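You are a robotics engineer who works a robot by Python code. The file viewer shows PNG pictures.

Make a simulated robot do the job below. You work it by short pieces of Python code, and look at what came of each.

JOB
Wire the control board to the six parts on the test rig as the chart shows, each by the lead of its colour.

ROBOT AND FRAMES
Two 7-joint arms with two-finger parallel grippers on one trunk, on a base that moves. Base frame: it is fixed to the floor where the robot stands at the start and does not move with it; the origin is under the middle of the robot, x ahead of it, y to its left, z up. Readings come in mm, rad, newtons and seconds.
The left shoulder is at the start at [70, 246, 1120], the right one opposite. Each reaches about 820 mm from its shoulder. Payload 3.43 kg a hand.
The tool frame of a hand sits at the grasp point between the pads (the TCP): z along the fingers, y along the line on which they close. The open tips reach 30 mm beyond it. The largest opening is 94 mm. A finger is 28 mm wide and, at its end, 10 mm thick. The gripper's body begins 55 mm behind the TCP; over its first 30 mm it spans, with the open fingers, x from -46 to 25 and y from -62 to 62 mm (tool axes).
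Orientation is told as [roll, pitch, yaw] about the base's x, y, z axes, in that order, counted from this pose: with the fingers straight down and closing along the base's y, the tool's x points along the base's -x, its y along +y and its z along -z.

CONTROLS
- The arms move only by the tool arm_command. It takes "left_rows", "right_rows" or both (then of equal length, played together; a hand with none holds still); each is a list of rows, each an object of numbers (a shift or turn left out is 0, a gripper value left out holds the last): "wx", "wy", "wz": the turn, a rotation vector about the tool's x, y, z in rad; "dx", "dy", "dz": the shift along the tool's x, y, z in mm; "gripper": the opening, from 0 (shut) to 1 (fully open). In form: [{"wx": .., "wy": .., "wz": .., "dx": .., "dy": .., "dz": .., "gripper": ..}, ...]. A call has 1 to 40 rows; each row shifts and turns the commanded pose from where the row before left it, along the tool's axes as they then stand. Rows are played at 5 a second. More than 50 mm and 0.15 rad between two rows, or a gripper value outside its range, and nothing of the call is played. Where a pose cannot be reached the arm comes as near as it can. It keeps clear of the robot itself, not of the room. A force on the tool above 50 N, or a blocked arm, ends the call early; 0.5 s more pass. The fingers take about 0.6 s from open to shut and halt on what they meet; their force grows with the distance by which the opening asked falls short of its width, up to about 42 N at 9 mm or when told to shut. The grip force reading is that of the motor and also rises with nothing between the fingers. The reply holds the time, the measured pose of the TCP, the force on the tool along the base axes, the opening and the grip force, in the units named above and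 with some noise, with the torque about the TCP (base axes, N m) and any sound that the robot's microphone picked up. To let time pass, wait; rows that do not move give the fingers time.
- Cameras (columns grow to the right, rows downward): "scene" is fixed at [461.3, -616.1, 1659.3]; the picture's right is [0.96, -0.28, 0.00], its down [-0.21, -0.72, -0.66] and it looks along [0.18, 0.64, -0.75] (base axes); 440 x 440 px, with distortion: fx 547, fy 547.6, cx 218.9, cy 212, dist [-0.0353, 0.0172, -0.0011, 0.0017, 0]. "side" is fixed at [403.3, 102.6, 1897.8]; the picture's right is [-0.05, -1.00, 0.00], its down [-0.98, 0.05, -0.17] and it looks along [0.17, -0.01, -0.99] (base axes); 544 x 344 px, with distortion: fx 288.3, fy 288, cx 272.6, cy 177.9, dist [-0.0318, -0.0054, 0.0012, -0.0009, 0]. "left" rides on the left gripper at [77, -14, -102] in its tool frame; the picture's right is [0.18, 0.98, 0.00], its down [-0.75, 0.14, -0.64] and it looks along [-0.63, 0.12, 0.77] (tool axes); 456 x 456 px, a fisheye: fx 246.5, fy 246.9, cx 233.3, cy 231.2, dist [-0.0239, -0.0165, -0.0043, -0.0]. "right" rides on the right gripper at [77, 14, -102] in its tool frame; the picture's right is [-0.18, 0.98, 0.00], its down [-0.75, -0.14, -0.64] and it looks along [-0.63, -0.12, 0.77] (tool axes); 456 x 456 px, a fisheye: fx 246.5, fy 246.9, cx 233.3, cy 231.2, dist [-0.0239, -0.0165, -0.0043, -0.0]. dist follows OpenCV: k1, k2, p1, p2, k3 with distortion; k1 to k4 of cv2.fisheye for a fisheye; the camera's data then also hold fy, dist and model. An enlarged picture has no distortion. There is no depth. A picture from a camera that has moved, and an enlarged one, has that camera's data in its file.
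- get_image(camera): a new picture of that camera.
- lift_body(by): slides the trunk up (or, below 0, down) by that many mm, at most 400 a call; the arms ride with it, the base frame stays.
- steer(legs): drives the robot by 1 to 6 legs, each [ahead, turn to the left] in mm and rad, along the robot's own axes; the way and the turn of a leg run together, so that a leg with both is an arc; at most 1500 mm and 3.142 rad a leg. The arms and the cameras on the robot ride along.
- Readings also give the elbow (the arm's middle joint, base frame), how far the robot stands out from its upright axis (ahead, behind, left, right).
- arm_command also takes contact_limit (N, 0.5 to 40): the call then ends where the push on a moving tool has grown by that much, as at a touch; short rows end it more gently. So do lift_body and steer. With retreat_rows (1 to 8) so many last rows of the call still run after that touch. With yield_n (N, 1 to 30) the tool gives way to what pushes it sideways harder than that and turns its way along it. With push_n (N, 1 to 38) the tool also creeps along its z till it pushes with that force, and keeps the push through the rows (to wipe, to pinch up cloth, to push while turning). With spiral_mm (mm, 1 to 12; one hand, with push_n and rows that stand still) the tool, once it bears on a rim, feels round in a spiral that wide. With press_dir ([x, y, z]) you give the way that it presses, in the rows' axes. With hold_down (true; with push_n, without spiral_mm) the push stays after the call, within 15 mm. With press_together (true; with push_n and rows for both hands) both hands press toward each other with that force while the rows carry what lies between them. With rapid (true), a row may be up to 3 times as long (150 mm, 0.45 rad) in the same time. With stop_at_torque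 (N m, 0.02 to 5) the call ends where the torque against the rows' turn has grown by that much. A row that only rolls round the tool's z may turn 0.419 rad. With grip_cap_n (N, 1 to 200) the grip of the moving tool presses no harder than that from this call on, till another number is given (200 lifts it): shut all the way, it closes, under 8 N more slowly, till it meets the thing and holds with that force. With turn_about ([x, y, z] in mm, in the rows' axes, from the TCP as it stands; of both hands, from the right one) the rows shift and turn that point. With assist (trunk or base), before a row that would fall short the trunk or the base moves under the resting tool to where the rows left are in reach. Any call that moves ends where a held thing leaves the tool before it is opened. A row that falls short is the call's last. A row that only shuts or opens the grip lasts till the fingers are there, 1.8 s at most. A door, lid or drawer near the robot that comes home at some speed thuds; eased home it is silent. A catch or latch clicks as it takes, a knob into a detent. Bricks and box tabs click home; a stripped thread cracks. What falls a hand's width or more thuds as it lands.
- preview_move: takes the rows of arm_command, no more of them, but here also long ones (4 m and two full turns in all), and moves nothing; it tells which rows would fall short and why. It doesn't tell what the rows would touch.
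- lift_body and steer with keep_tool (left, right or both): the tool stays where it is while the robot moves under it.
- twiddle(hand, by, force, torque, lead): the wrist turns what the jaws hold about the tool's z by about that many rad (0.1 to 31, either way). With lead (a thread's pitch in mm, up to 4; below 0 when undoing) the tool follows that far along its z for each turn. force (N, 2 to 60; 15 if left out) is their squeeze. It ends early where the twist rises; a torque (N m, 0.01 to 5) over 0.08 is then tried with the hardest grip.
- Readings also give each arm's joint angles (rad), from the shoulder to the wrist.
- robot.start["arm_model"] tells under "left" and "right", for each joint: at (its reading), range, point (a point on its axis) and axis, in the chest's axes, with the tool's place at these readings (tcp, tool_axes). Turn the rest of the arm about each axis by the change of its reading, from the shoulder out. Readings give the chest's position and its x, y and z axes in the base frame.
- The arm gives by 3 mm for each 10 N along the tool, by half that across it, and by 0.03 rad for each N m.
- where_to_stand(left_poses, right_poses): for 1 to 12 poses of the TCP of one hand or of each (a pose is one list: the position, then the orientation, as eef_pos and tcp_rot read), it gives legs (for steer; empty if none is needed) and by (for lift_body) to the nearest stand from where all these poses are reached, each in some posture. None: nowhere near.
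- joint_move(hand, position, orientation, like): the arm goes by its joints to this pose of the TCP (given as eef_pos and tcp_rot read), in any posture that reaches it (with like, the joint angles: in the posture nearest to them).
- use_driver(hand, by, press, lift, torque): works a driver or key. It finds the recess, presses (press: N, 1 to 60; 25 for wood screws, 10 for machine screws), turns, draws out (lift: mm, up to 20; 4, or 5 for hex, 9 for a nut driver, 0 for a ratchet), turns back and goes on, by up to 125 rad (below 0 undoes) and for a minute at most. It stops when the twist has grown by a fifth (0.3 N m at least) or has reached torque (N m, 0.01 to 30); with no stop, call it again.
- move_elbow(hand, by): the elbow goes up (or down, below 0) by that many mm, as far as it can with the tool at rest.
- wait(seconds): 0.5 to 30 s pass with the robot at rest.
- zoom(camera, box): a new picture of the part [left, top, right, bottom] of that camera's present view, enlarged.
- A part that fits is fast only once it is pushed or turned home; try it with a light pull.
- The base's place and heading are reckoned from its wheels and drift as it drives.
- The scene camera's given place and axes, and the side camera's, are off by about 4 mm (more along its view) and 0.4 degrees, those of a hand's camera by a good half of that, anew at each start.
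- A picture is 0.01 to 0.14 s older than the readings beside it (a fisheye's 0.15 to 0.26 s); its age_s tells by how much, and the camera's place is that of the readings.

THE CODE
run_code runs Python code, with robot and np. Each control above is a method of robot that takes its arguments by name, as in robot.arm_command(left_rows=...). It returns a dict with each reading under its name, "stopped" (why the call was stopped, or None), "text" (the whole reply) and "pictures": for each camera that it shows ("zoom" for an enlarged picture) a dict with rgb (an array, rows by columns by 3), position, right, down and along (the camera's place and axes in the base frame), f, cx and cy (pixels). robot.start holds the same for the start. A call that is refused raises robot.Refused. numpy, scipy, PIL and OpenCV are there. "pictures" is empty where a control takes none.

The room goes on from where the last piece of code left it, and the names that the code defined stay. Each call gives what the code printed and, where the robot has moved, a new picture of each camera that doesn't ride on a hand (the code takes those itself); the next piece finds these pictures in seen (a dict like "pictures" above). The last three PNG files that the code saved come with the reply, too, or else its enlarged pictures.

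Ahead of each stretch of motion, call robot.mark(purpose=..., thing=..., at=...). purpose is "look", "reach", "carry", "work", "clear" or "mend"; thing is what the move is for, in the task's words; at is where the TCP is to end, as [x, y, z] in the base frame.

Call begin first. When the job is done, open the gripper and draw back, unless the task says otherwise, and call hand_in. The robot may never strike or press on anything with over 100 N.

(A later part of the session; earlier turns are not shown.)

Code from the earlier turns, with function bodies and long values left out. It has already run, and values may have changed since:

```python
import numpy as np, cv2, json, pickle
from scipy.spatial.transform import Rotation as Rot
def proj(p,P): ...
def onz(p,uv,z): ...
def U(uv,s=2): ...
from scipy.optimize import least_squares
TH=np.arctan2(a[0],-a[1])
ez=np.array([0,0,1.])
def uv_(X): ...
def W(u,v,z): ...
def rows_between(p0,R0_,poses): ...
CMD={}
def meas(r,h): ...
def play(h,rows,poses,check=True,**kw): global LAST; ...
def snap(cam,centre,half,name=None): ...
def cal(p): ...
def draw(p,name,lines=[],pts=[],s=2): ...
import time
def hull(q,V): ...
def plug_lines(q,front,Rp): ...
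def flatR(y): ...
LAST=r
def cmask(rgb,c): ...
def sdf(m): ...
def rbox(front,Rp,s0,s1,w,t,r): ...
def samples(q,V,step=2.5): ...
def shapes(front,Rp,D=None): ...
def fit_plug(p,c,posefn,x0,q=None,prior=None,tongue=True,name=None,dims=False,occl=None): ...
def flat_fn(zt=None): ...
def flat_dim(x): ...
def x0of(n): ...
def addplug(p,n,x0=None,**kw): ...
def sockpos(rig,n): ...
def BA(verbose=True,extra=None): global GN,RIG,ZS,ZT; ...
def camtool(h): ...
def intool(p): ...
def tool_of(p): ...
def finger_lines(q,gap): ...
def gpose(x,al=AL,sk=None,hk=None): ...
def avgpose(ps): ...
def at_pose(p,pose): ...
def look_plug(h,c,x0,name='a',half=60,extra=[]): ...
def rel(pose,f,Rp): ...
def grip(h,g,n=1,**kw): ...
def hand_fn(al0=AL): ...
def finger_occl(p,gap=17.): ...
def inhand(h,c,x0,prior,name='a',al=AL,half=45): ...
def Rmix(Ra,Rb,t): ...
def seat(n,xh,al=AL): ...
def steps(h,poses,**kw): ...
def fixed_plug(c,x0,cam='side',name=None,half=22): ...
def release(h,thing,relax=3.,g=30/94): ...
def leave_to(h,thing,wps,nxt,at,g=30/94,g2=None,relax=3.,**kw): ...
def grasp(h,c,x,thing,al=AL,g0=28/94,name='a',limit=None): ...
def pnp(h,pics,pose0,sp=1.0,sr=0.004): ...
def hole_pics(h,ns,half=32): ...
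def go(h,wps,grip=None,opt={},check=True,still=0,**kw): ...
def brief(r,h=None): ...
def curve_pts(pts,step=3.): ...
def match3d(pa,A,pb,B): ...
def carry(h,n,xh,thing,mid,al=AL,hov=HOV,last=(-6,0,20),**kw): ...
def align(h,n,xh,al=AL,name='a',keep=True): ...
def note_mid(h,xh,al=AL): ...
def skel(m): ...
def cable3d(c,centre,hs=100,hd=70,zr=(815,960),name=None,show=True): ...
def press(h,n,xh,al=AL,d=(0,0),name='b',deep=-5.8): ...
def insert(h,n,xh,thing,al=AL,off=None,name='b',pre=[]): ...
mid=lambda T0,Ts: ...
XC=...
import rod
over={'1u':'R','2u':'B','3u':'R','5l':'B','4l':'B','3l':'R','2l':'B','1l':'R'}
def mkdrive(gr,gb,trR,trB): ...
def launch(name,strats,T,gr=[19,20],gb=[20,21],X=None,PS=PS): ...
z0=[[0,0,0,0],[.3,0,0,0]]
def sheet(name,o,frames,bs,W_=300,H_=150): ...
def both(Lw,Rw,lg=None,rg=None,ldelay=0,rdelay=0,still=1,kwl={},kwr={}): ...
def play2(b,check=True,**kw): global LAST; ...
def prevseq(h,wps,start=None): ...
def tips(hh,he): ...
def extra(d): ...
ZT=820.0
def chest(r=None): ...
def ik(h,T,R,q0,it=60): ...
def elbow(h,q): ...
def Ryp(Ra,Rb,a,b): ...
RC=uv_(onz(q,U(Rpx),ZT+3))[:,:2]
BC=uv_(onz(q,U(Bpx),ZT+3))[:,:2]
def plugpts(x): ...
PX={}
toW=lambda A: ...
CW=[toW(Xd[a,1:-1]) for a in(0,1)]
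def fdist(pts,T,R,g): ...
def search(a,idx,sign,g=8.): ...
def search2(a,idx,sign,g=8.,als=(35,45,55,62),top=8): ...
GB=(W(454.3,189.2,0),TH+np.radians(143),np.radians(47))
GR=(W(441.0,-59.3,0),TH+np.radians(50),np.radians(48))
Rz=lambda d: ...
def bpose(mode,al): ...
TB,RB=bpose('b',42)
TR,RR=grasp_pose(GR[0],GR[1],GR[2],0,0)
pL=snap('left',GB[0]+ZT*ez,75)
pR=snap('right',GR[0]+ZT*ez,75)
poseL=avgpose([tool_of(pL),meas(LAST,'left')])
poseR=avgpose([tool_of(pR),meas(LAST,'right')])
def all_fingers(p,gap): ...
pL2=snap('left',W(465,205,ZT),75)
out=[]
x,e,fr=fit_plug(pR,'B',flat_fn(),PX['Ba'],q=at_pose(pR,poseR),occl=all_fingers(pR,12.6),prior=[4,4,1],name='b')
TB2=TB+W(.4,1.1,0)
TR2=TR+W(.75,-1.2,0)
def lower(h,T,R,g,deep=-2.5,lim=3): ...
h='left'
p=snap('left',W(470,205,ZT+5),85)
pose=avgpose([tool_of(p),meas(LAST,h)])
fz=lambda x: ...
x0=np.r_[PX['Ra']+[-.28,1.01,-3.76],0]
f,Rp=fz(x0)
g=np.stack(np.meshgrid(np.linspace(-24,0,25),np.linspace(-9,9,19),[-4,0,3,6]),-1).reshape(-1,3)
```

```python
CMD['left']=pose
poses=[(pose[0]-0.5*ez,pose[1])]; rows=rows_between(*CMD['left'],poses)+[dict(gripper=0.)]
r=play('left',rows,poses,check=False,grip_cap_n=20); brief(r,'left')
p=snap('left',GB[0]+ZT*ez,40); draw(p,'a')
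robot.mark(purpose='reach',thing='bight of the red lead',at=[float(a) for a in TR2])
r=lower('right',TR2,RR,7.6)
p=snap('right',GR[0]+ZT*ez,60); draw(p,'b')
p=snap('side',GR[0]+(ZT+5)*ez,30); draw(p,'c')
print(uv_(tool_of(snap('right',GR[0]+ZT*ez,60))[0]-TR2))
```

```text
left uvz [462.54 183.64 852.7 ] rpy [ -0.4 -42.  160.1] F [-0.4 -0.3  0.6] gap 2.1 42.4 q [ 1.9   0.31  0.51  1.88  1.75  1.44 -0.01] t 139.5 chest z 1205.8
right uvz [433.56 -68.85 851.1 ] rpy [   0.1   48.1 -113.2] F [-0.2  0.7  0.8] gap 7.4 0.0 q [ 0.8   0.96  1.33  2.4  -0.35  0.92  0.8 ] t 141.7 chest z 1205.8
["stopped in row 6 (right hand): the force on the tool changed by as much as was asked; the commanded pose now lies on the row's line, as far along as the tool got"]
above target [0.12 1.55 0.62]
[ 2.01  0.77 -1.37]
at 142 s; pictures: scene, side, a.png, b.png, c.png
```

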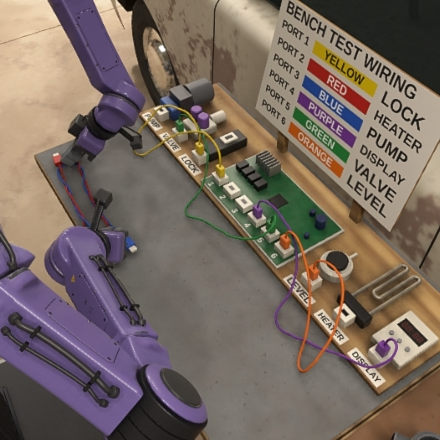

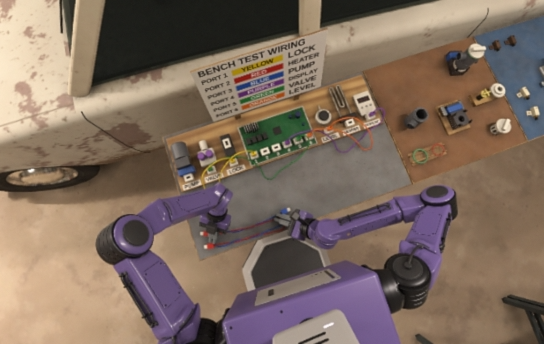

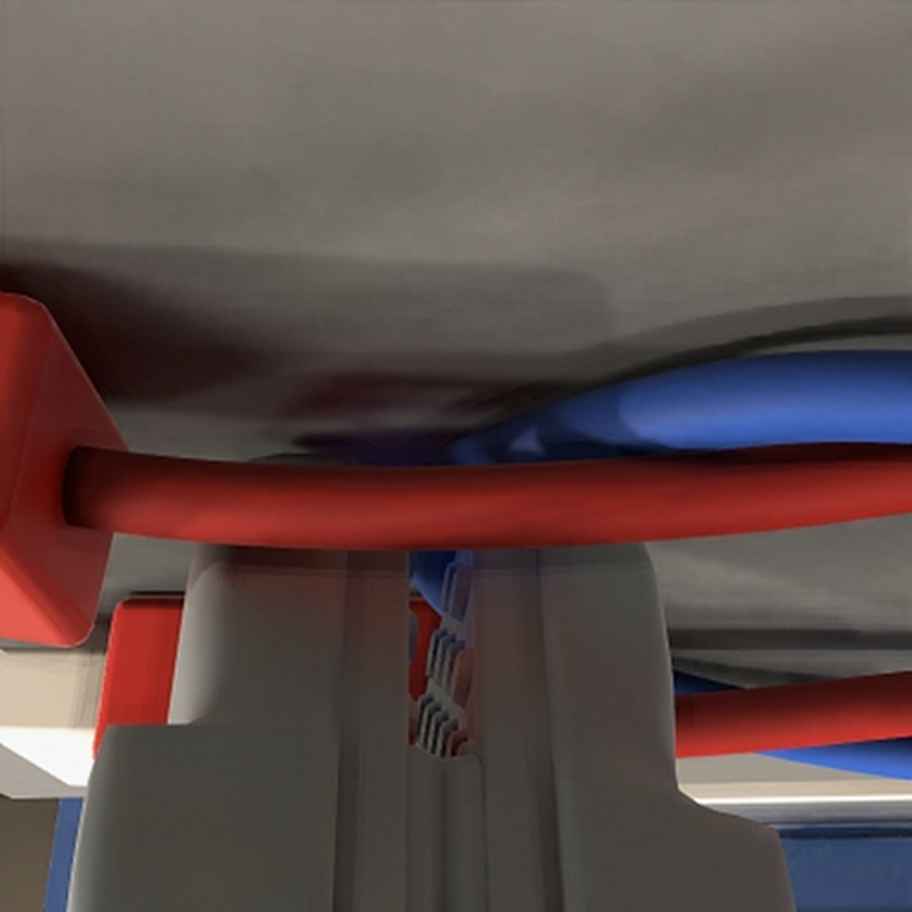

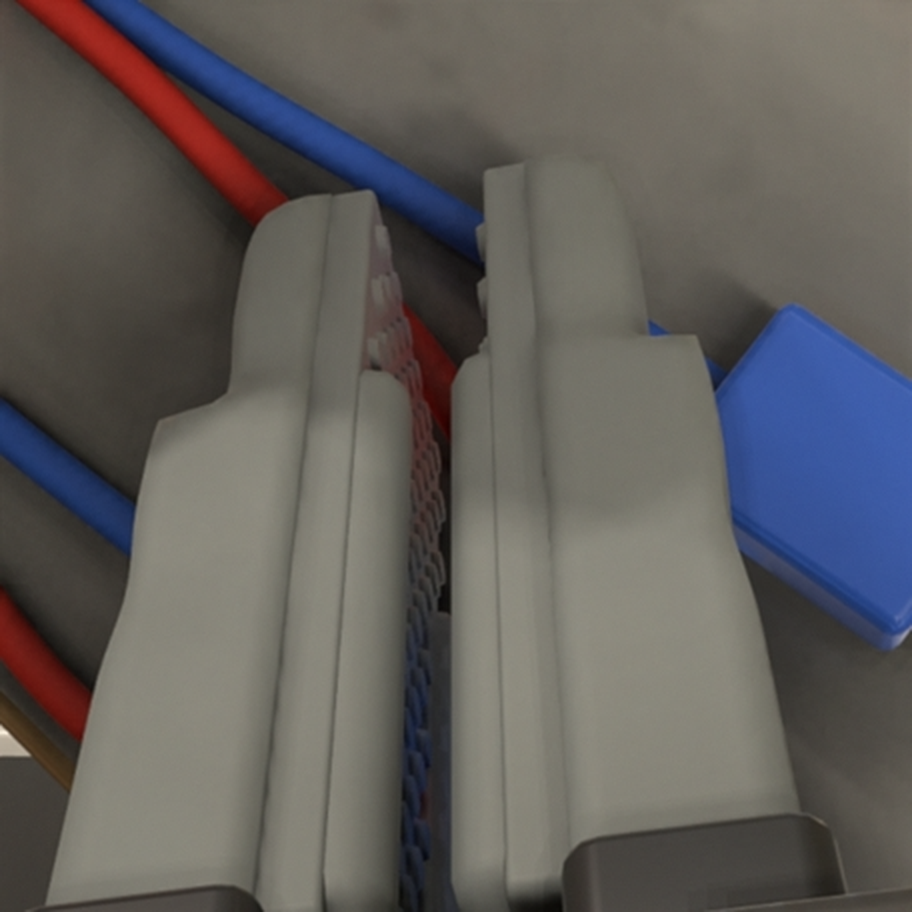

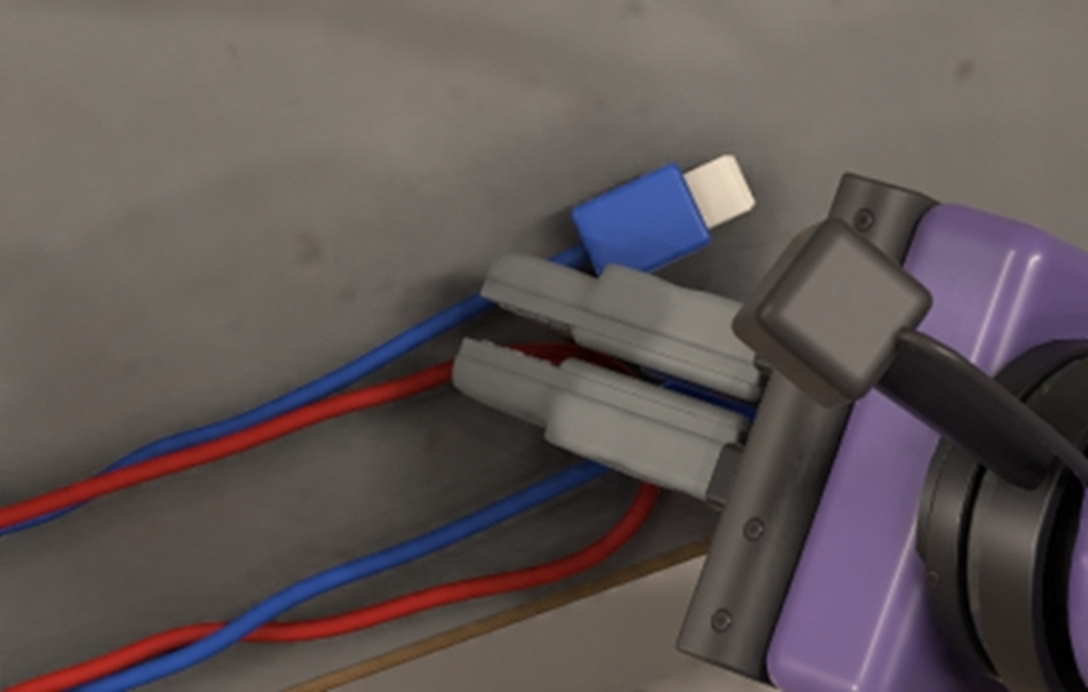

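```python
pose=avgpose([tool_of(snap('right',GR[0]+ZT*ez,60)),meas(LAST,'right')]); CMD['right']=pose
poses=[(pose[0]-0.5*ez,pose[1])]; rows=rows_between(*CMD['right'],poses)+[dict(gripper=0.)]
r=play('right',rows,poses,check=False,grip_cap_n=20); brief(r)
p=snap('side',GR[0]+(ZT+5)*ez,30); draw(p,'c')
X0=rod.build(RC,BC,XC,over)
nn=lambda a,pt:sorted(np.argsort(np.linalg.norm(X0[a,:,:2]-pt,axis=1))[:2].tolist())
gr,gb=nn(0,[441,-60]),nn(1,[454,189]); print(gr,gb)
A=(z0+[[1.3,62,-5,75],[5.2,75,-390,75]],z0+[[1.3,45,0,75]])
B_=(z0+[[.8,45,0,15],[1.4,70,-10,90],[5.2,75,-390,90]],z0+[[.8,20,0,20],[1.4,45,0,90]])
PS2=[(.3,6,60),(.6,3,55),(1.,10,65),(1.,4,55),(.5,8,70),(.8,5,60)]
pr=[launch('j1',[A],5.6,gr,gb,PS=PS2),launch('j2',[B_],5.6,gr,gb,PS=PS2)]
t0=time.time()
while time.time()-t0<150 and any(p.poll() is None for p in pr): time.sleep(2)
for j in('j1','j2'):
    o=pickle.load(open(j+'.out','rb')); tn=np.array([a[2] for a in o]); Xe=o[-1][1]; XX=np.array([a[1] for a in o])
    print(j,'max N',tn[2:].max(0),'gap',(Xe[:,1,:,1].min(1)-Xe[:,0,:,1].max(1)).round(0),'least u after lift',XX[6:,...,0].min((0,2,3)).round(0),'before',XX[:6,...,0].min((0,2,3)).round(0))
    print(' plugs u,v',Xe[:,:,[0,-1],:2].reshape(6,-1).round(0).tolist())
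```

```text
left uvz [462.6  183.51 852.8 ] rpy [ -0.3 -41.9 160.1] F [ 0.5  0.8 -0.5] gap 2.6 21.2 q [ 1.9   0.31  0.51  1.87  1.75  1.44 -0.01] t 142.7 chest z 1205.9
right uvz [433.43 -68.91 851.  ] rpy [   0.2   48.2 -113.2] F [ 1.6 -1.1  3.6] gap 1.4 41.5 q [ 0.8   0.96  1.33  2.4  -0.35  0.92  0.8 ] t 142.7 chest z 1205.9
[18, 19] [18, 19]
j1 max N [0.38 0.4  1.57 1.19 0.59 0.77] gap [81. 99. 87. 72. 95. 97.] least u after lift [405. 404. 413. 415. 412. 406.] before [398. 399. 397. 399. 397. 398.]
 plugs u,v [[510.0, -180.0, 472.0, -175.0, 516.0, -82.0, 486.0, -94.0], [512.0, -184.0, 474.0, -177.0, 526.0, -77.0, 486.0, -74.0], [492.0, -180.0, 511.0, -173.0, 519.0, -78.0, 475.0, -86.0], [530.0, -184.0, 496.0, -173.0, 512.0, -64.0, 507.0, -101.0], [518.0, -178.0, 478.0, -180.0, 532.0, -81.0, 496.0, -83.0], [516.0, -181.0, 473.0, -177.0, 525.0, -80.0, 498.0, -77.0]]
j2 max N [0.36 0.41 1.77 1.16 0.58 0.78] gap [106.  84. 105. 105. 110. 113.] least u after lift [415. 410. 421. 418. 413. 415.] before [398. 399. 397. 399. 397. 398.]
 plugs u,v [[514.0, -185.0, 471.0, -184.0, 523.0, -74.0, 487.0, -78.0], [497.0, -205.0, 490.0, -169.0, 526.0, -68.0, 484.0, -85.0], [496.0, -184.0, 484.0, -200.0, 473.0, -63.0, 492.0, -79.0], [489.0, -189.0, 509.0, -180.0, 495.0, -68.0, 517.0, -75.0], [511.0, -187.0, 531.0, -196.0, 527.0, -77.0, 488.0, -64.0], [524.0, -185.0, 505.0, -187.0, 522.0, -72.0, 501.0, -63.0]]
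at 143 s; pictures: scene, side, c.png
```

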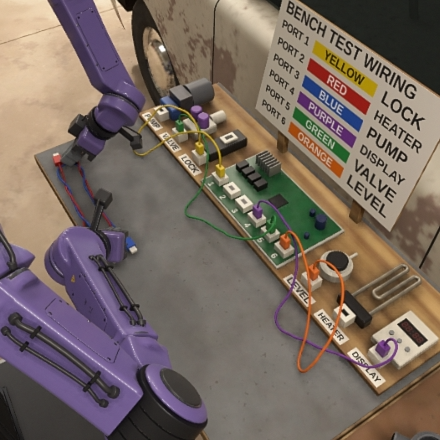

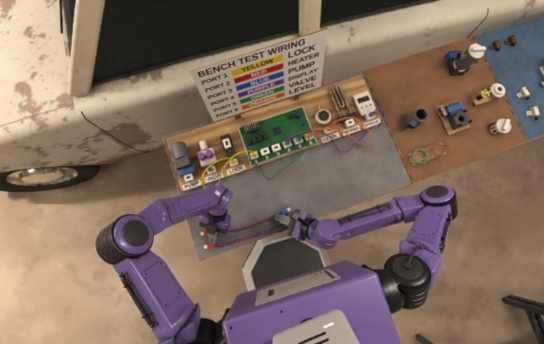

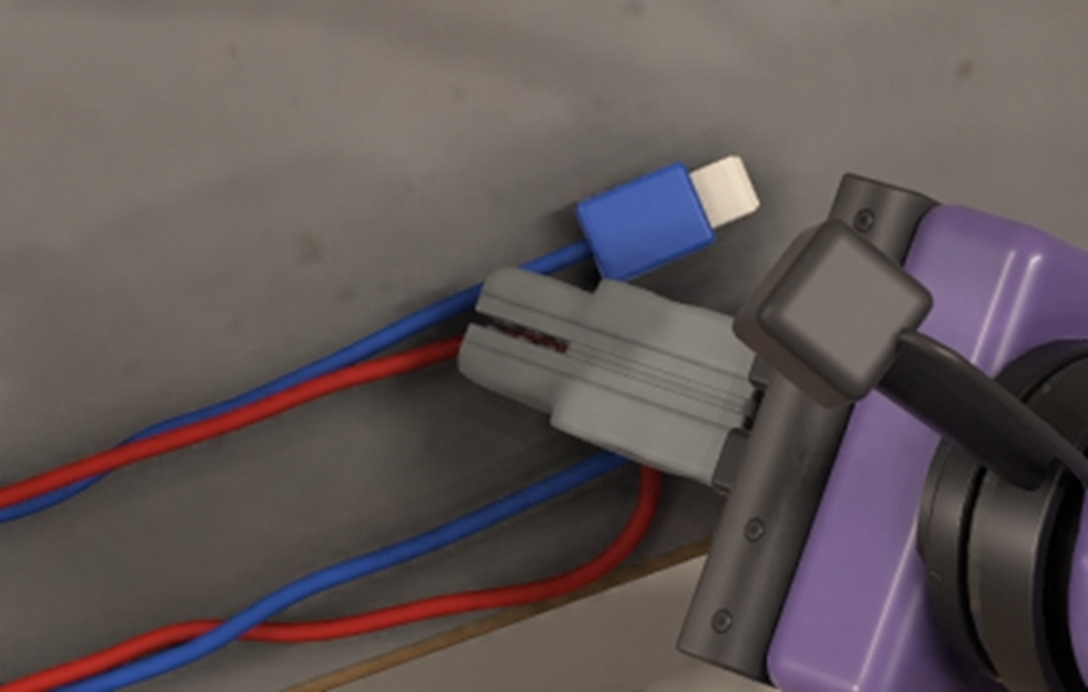

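```python
KL=CMD['left'][0]+CMD['left'][1]@[14,0,30]; KR=CMD['right'][0]+CMD['right'][1]@[-14,0,30]; RL0=CMD['left'][1]; RR0=CMD['right'][1]
print(uv_(KL),uv_(KR))
def Lp(du,dv,dz,yaw=0): R=Rz(yaw)@RL0; return (KL+W(du,dv,dz)-R@[14,0,30],R)
def Rp_(du,dv,dz,yaw=0): R=Rz(yaw)@RR0; return (KR+W(du,dv,dz)-R@[-14,0,30],R)
robot.mark(purpose='work',thing='draw the red lead out of the blue lead',at=[float(a) for a in Rp_(75,-390,75,15)[0]])
b=both([Lp(4,0,14),Lp(45,0,75)],[Rp_(8,0,14,3),Rp_(62,-8,75,13)],kwl=dict(vmax=16,smooth=8),kwr=dict(vmax=18,smooth=8)); r=play2(b)
p=snap('side',W(480,60,850),58); draw(p,'a')
p=snap('scene',W(480,70,850),75); draw(p,'b')
draw(robot.get_image(camera='right')['pictures']['right'],'c')
```

```text
[454.89 189.86 819.8 ] [442.89 -59.32 819.15]
left uvz [508.38 181.61 926.6 ] rpy [ -0.2 -41.9 159.8] F [-0.2 -2.9  0.3] gap 2.6 21.5 q [ 2.08  0.33  0.53  1.84  1.79  1.65 -0.22] t 144.6 chest z 1205.8
right uvz [497.56 -77.87 925.  ] rpy [   0.2   48.3 -100.2] F [-0.6  2.5 -0.2] gap 2.0 21.4 q [1.29 1.04 1.27 2.39 0.48 0.62 0.41] t 144.6 chest z 1205.8
at 145 s; pictures: scene, side, a.png, b.png, c.png
```

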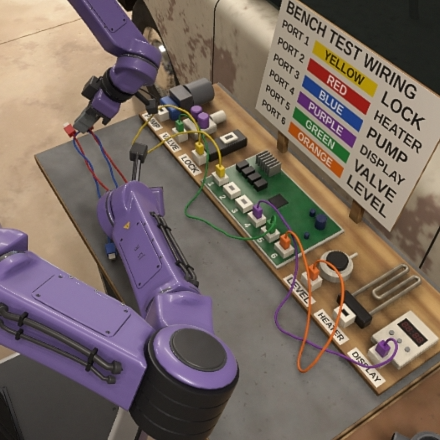

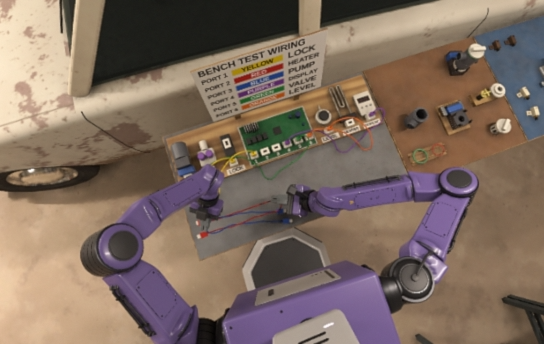

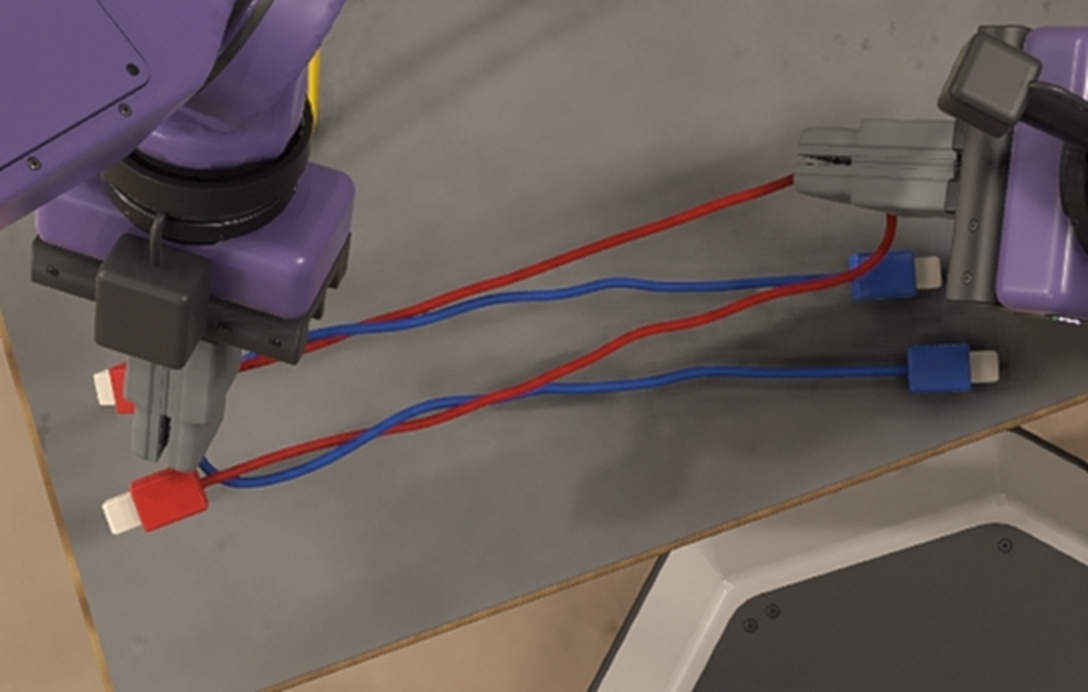

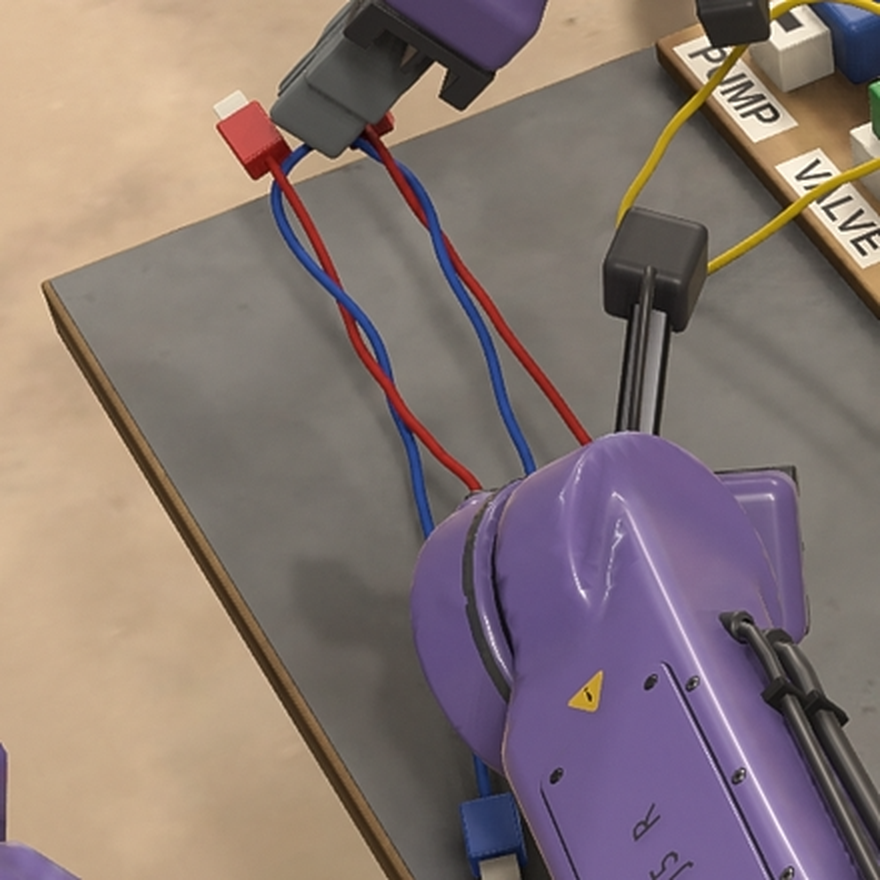

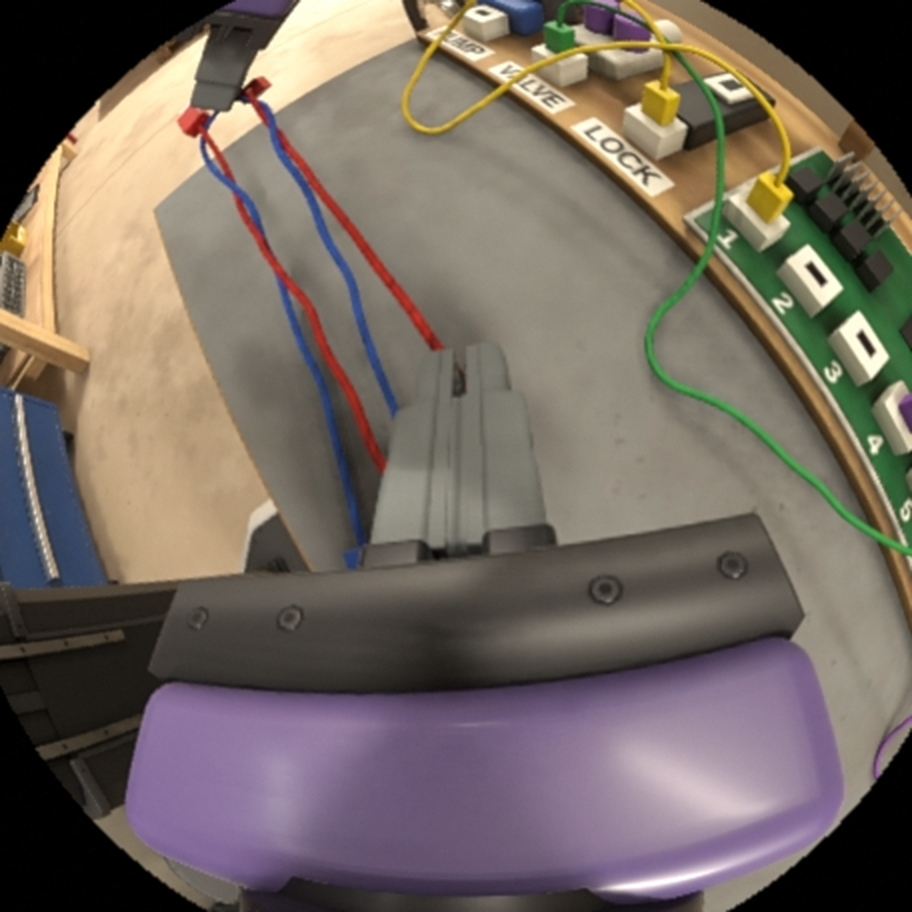

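```python
Kc=KL+W(45,0,75)
p=snap('left',Kc,85); draw(p,'a')
p=snap('right',Kc+W(0,-20,0),32); draw(p,'b')
p=snap('scene',Kc+W(0,-10,0),37); draw(p,'c')
```

```text
at 145 s; pictures: a.png, b.png, c.png
```

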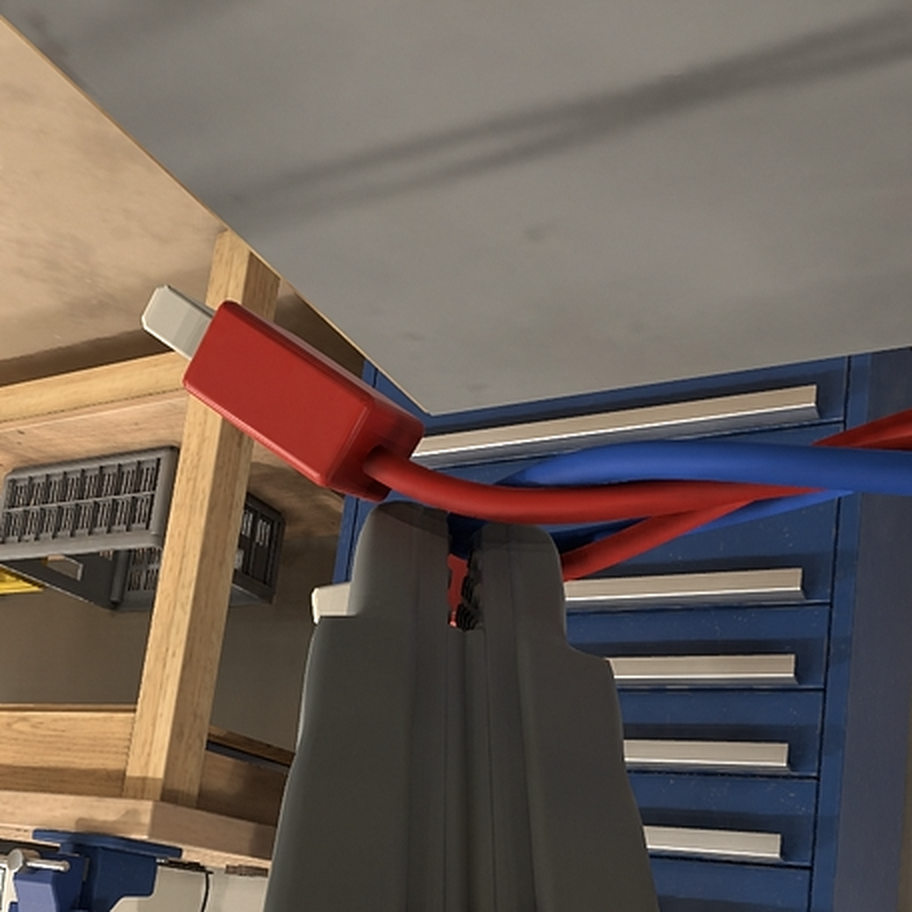

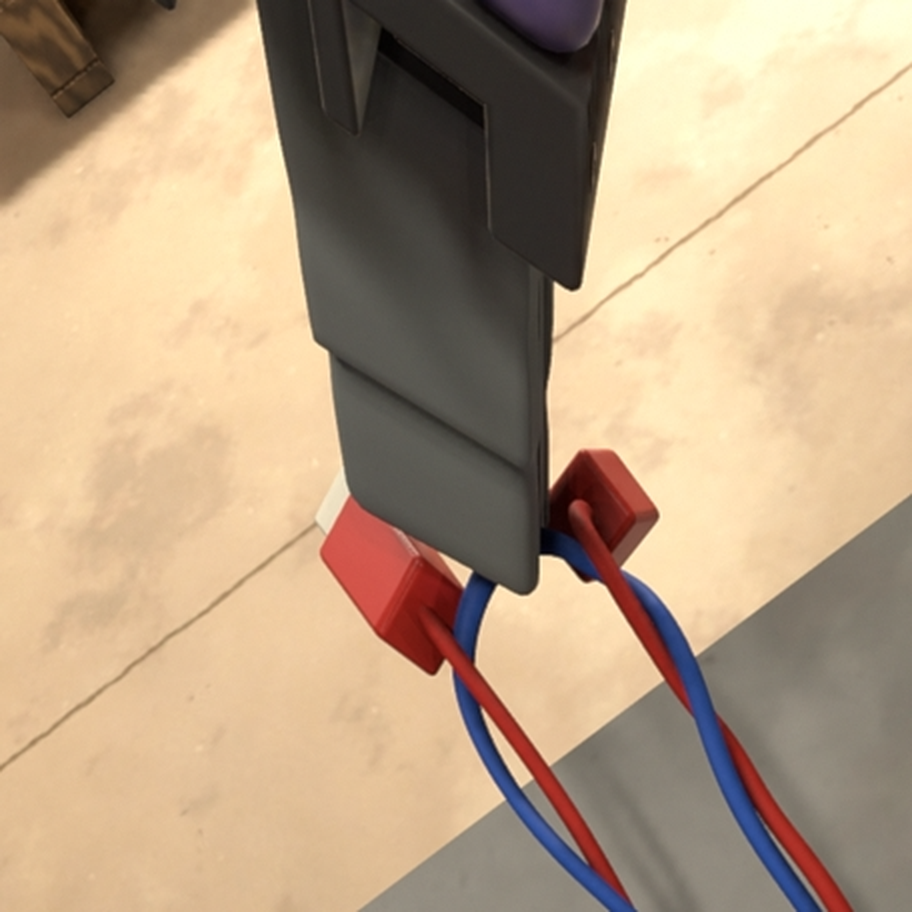

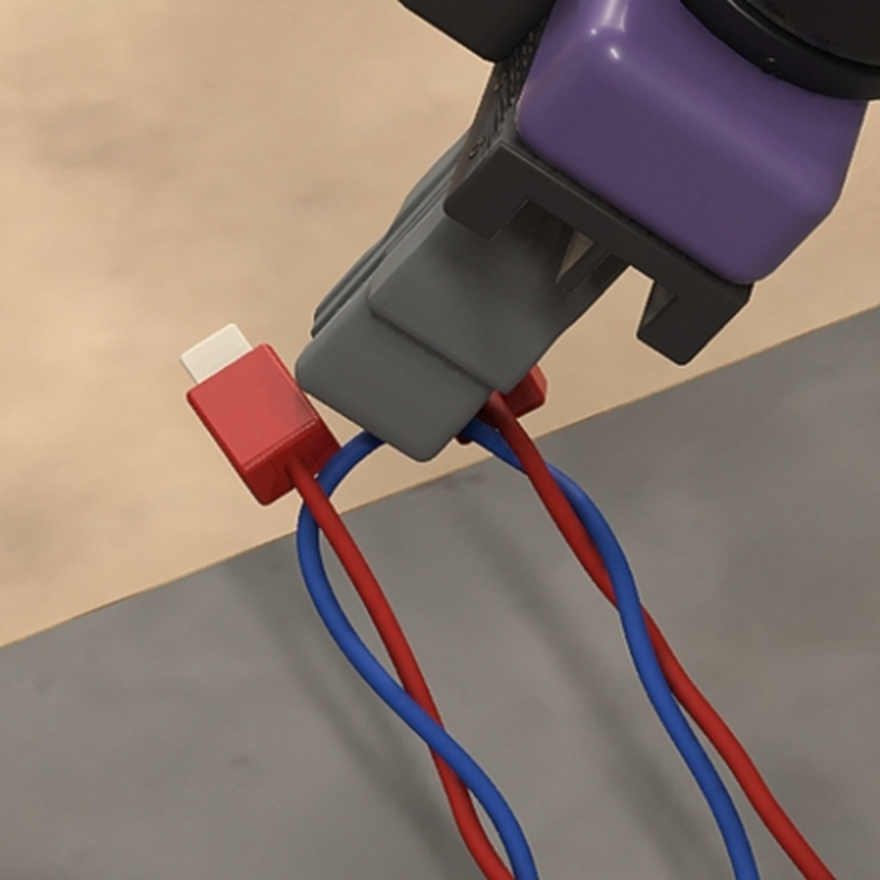

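```python
pa=snap('left',Kc,85); pb=snap('right',Kc+W(0,-20,0),32); pc=snap('scene',Kc+W(0,-10,0),37)
poseL=avgpose([tool_of(pa),meas(LAST,'left')]); qa=at_pose(pa,poseL); Kn=poseL[0]+poseL[1]@[14,0,30]
# corners picked in the left picture: rear face, then the front corners of the far side
pts={(-24,-9,6):(328,488),(-24,-9,-6):(369,394),(-24,9,-6):(425,425),(-24,9,6):(387,500),(0,-9,6):(181,383),(0,-9,-6):(229,299),(11,-5.5,2.5):(141,322),(11,-5.5,-2.5):(160,286)}
M=np.array(list(pts),float); uv=U(list(pts.values()))
def pp(x): return Kn+W(*x[:3]),Rot.from_euler('ZYX',[TH+x[3],x[4],x[5]]).as_matrix()
s=least_squares(lambda x:(proj(qa,pp(x)[0]+M@pp(x)[1].T)-uv).ravel(),[30,30,-10,1.2,.5,0]); f,Rp=pp(s.x)
print(s.x[:3],np.degrees(s.x[3:]),np.abs(s.fun).max())
Cn=f+M[:4]@Rp.T; print('rear corners from grip point',uv_(Cn-Kn),'in tool',(Cn-poseL[0])@poseL[1])
g=np.stack(np.meshgrid(np.linspace(-24,0,25),np.linspace(-9,9,19),[-6,-3,0,3,6]),-1).reshape(-1,3); print('gap to fingers',fdist(f+g@Rp.T,*poseL,2.6))
draw(pc,'c',lines=[hull(cal(pc),V) for V in shapes(f,Rp)]); draw(pb,'b',lines=[hull(cal(pb),V) for V in shapes(f,Rp)])
r=robot.wait(seconds=0.5); LAST=r; brief(r)
```

```text
[ 14.8   28.67 -17.37] [ 68.14  30.08 -20.17] 2.8099791645797154
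rear corners from grip point [[ 14.61  11.08   2.22]
 [ 16.35   4.3   -7.53]
 [ -0.49   7.71 -12.9 ]
 [ -2.23  14.49  -3.15]] in tool [[ 16.25 -17.66  25.05]
 [ 26.83 -13.27  28.65]
 [ 18.87  -5.83  42.97]
 [  8.3  -10.22  39.38]]
gap to fingers 3.3210380426765465
left uvz [508.12 181.8  926.8 ] rpy [ -0.2 -41.9 159.8] F [-0.2 -2.  -0.8] gap 2.6 21.0 q [ 2.08  0.33  0.53  1.84  1.79  1.65 -0.22] t 145.1 chest z 1205.8
right uvz [497.46 -77.84 925.2 ] rpy [   0.2   48.3 -100.2] F [1.5 1.6 0. ] gap 2.0 21.4 q [1.29 1.04 1.27 2.39 0.48 0.62 0.41] t 145.1 chest z 1205.8
at 145 s; pictures: scene, side, c.png, b.png
```

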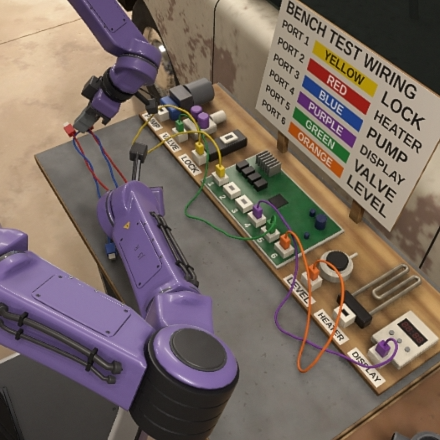

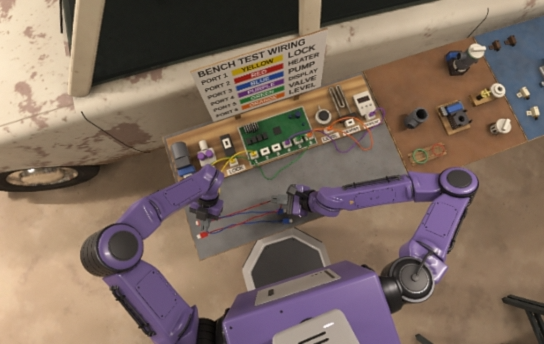

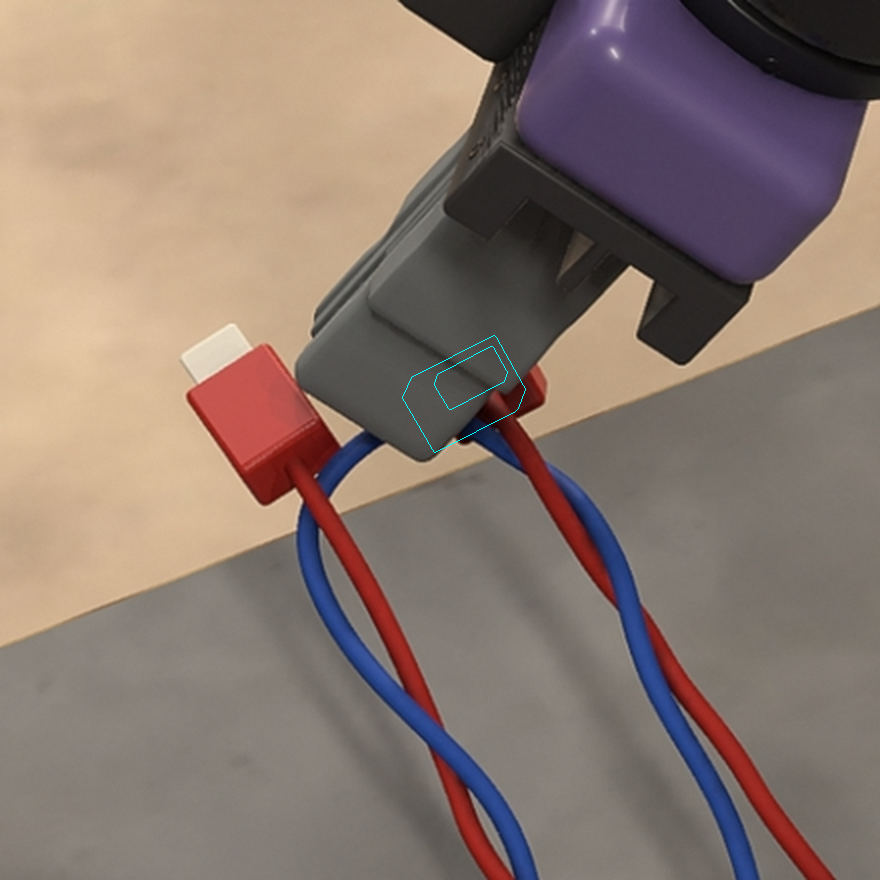

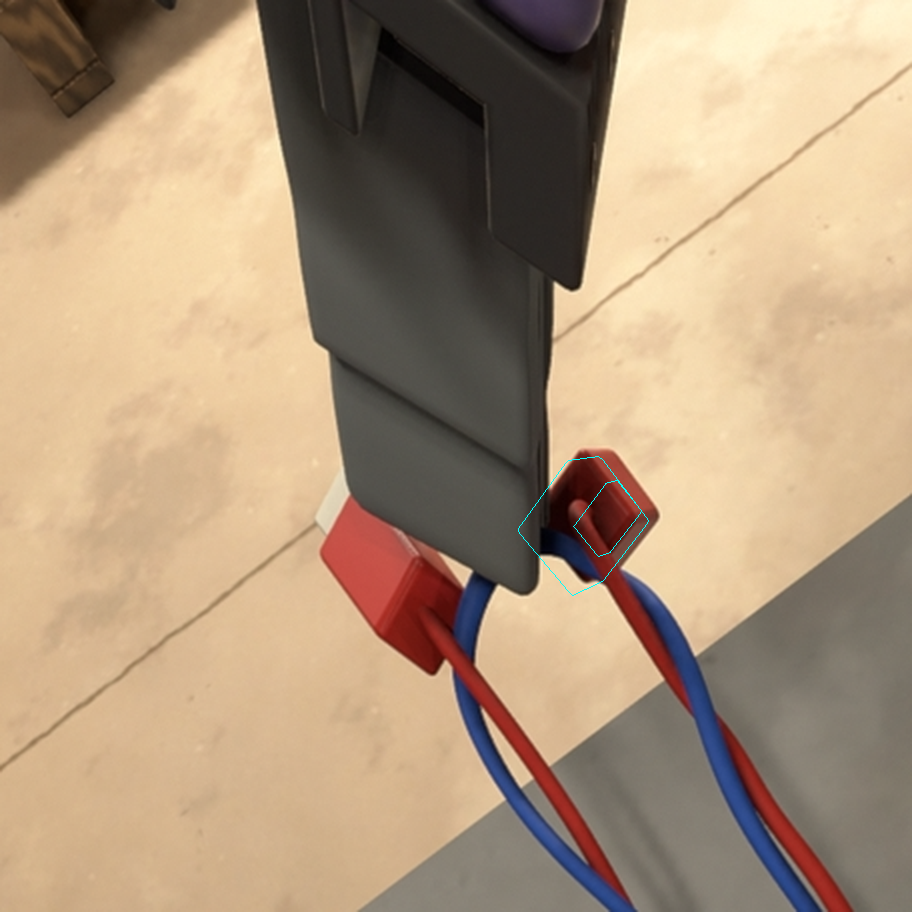

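```python
import inspect
from PIL import Image
r=robot.get_image('left'); pl=r['pictures']['left']
Image.fromarray(pl['rgb']).resize((912,912),Image.LANCZOS).save('l.png')
print(r['text'][:1500])
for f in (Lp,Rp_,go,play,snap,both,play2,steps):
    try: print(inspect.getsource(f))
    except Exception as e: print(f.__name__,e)
```

```text
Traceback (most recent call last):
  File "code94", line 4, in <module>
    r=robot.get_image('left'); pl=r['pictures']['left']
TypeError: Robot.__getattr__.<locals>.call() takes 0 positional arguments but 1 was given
at 145 s; pictures: none, as the robot has not moved
```

```python
import inspect
from PIL import Image
r=robot.get_image(camera='left'); pl=r['pictures']['left']
Image.fromarray(pl['rgb']).resize((912,912),Image.LANCZOS).save('l.png')
print(r['text'][:1500])
print(brief(LAST,'left')); print(brief(LAST,'right'))
r2=robot.get_image(camera='scene'); Image.fromarray(r2['pictures']['scene']['rgb']).resize((880,880),Image.LANCZOS).save('s.png')
r3=robot.get_image(camera='side'); Image.fromarray(r3['pictures']['side']['rgb']).resize((1088,688),Image.LANCZOS).save('d.png')
```

```text
taken
left uvz [508.12 181.8  926.8 ] rpy [ -0.2 -41.9 159.8] F [-0.2 -2.  -0.8] gap 2.6 21.0 q [ 2.08  0.33  0.53  1.84  1.79  1.65 -0.22] t 145.1 chest z 1205.8
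None
right uvz [497.46 -77.84 925.2 ] rpy [   0.2   48.3 -100.2] F [1.5 1.6 0. ] gap 2.0 21.4 q [1.29 1.04 1.27 2.39 0.48 0.62 0.41] t 145.1 chest z 1205.8
None
at 145 s; pictures: l.png, s.png, d.png
```

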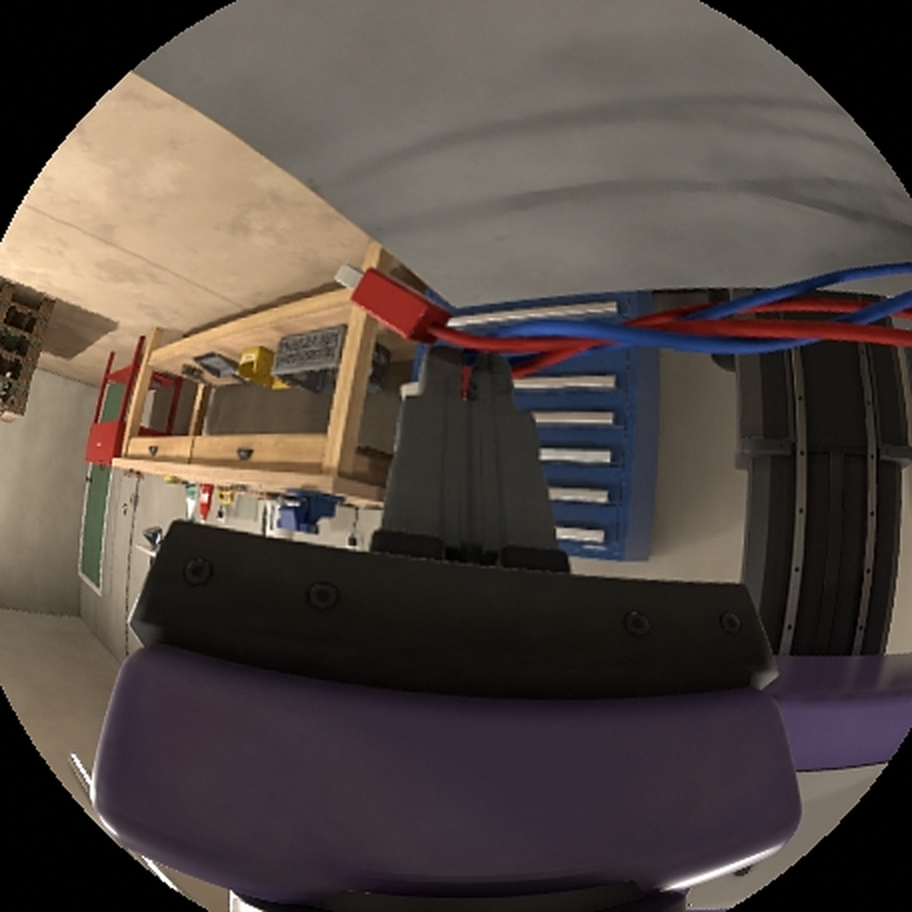

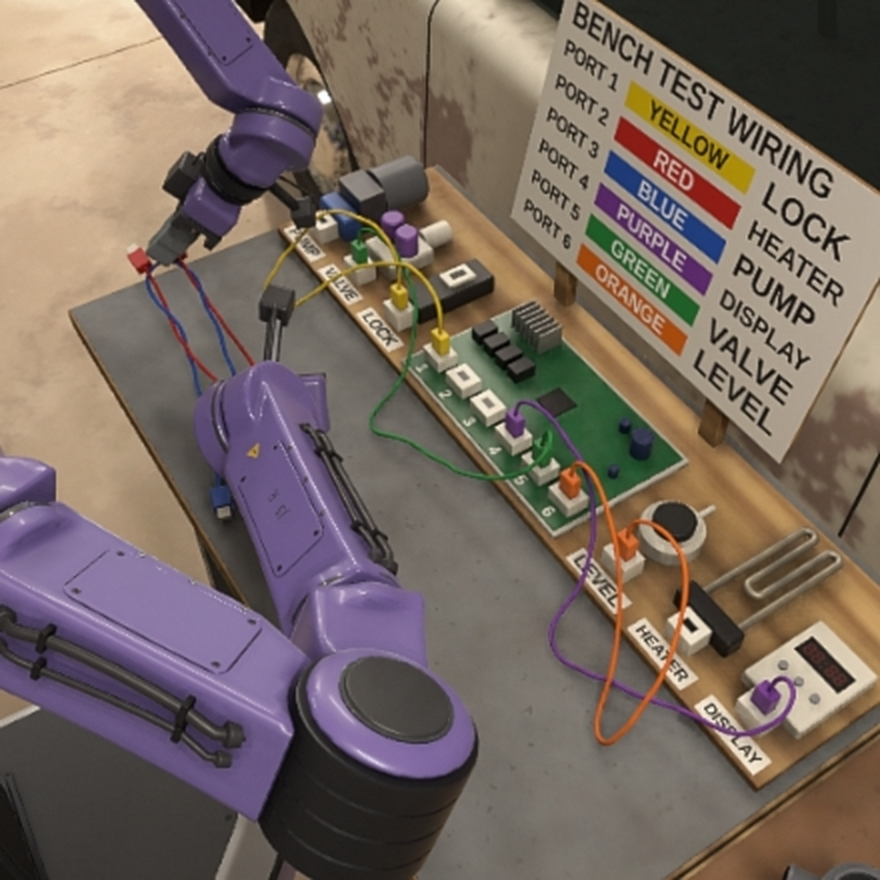

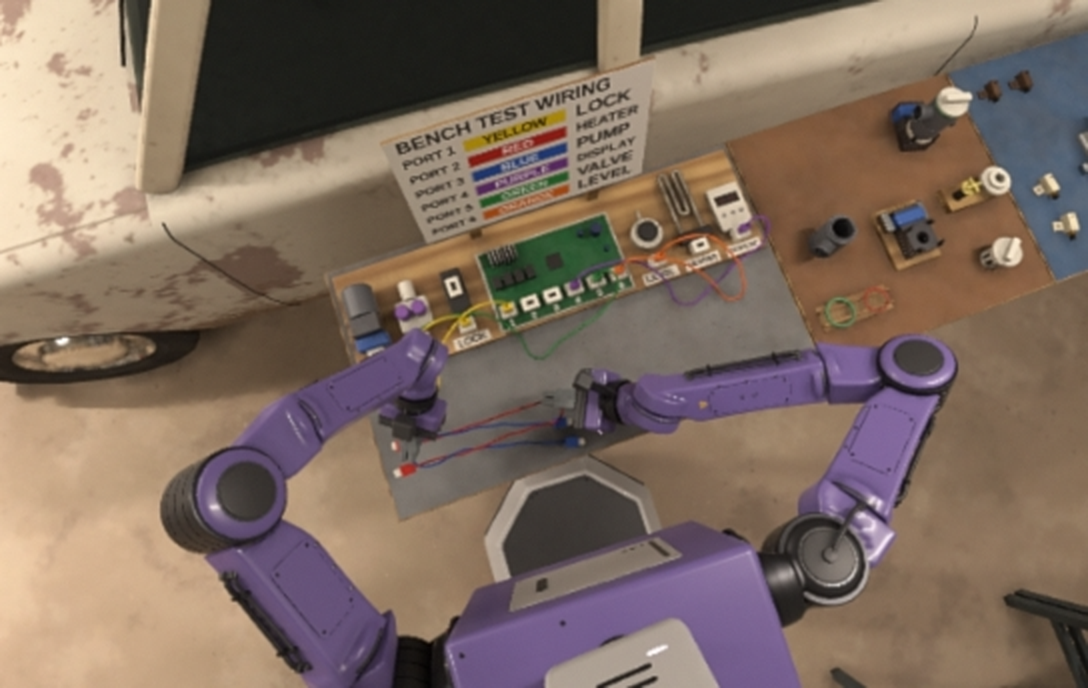

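```python
pin=CMD['left'][0]+CMD['left'][1]@np.array([14,0,30.])
print(uv_(pin))
a=snap('left',pin,70,'uL'); b=snap('right',pin,45,'uR'); c=snap('scene',pin,38,'uS'); d=snap('side',pin,45,'uD')
def big(p,w=800):
    im=Image.fromarray(p['rgb']); return im.resize((w,int(w*im.size[1]/im.size[0])),Image.LANCZOS)
big(a).save('a.png'); big(b).save('b.png')
im=Image.new('RGB',(1600,800)); im.paste(big(c),(0,0)); im.paste(big(d),(800,0)); im.save('c.png')
```

```text
[499.89 189.86 894.8 ]
at 145 s; pictures: a.png, b.png, c.png
```

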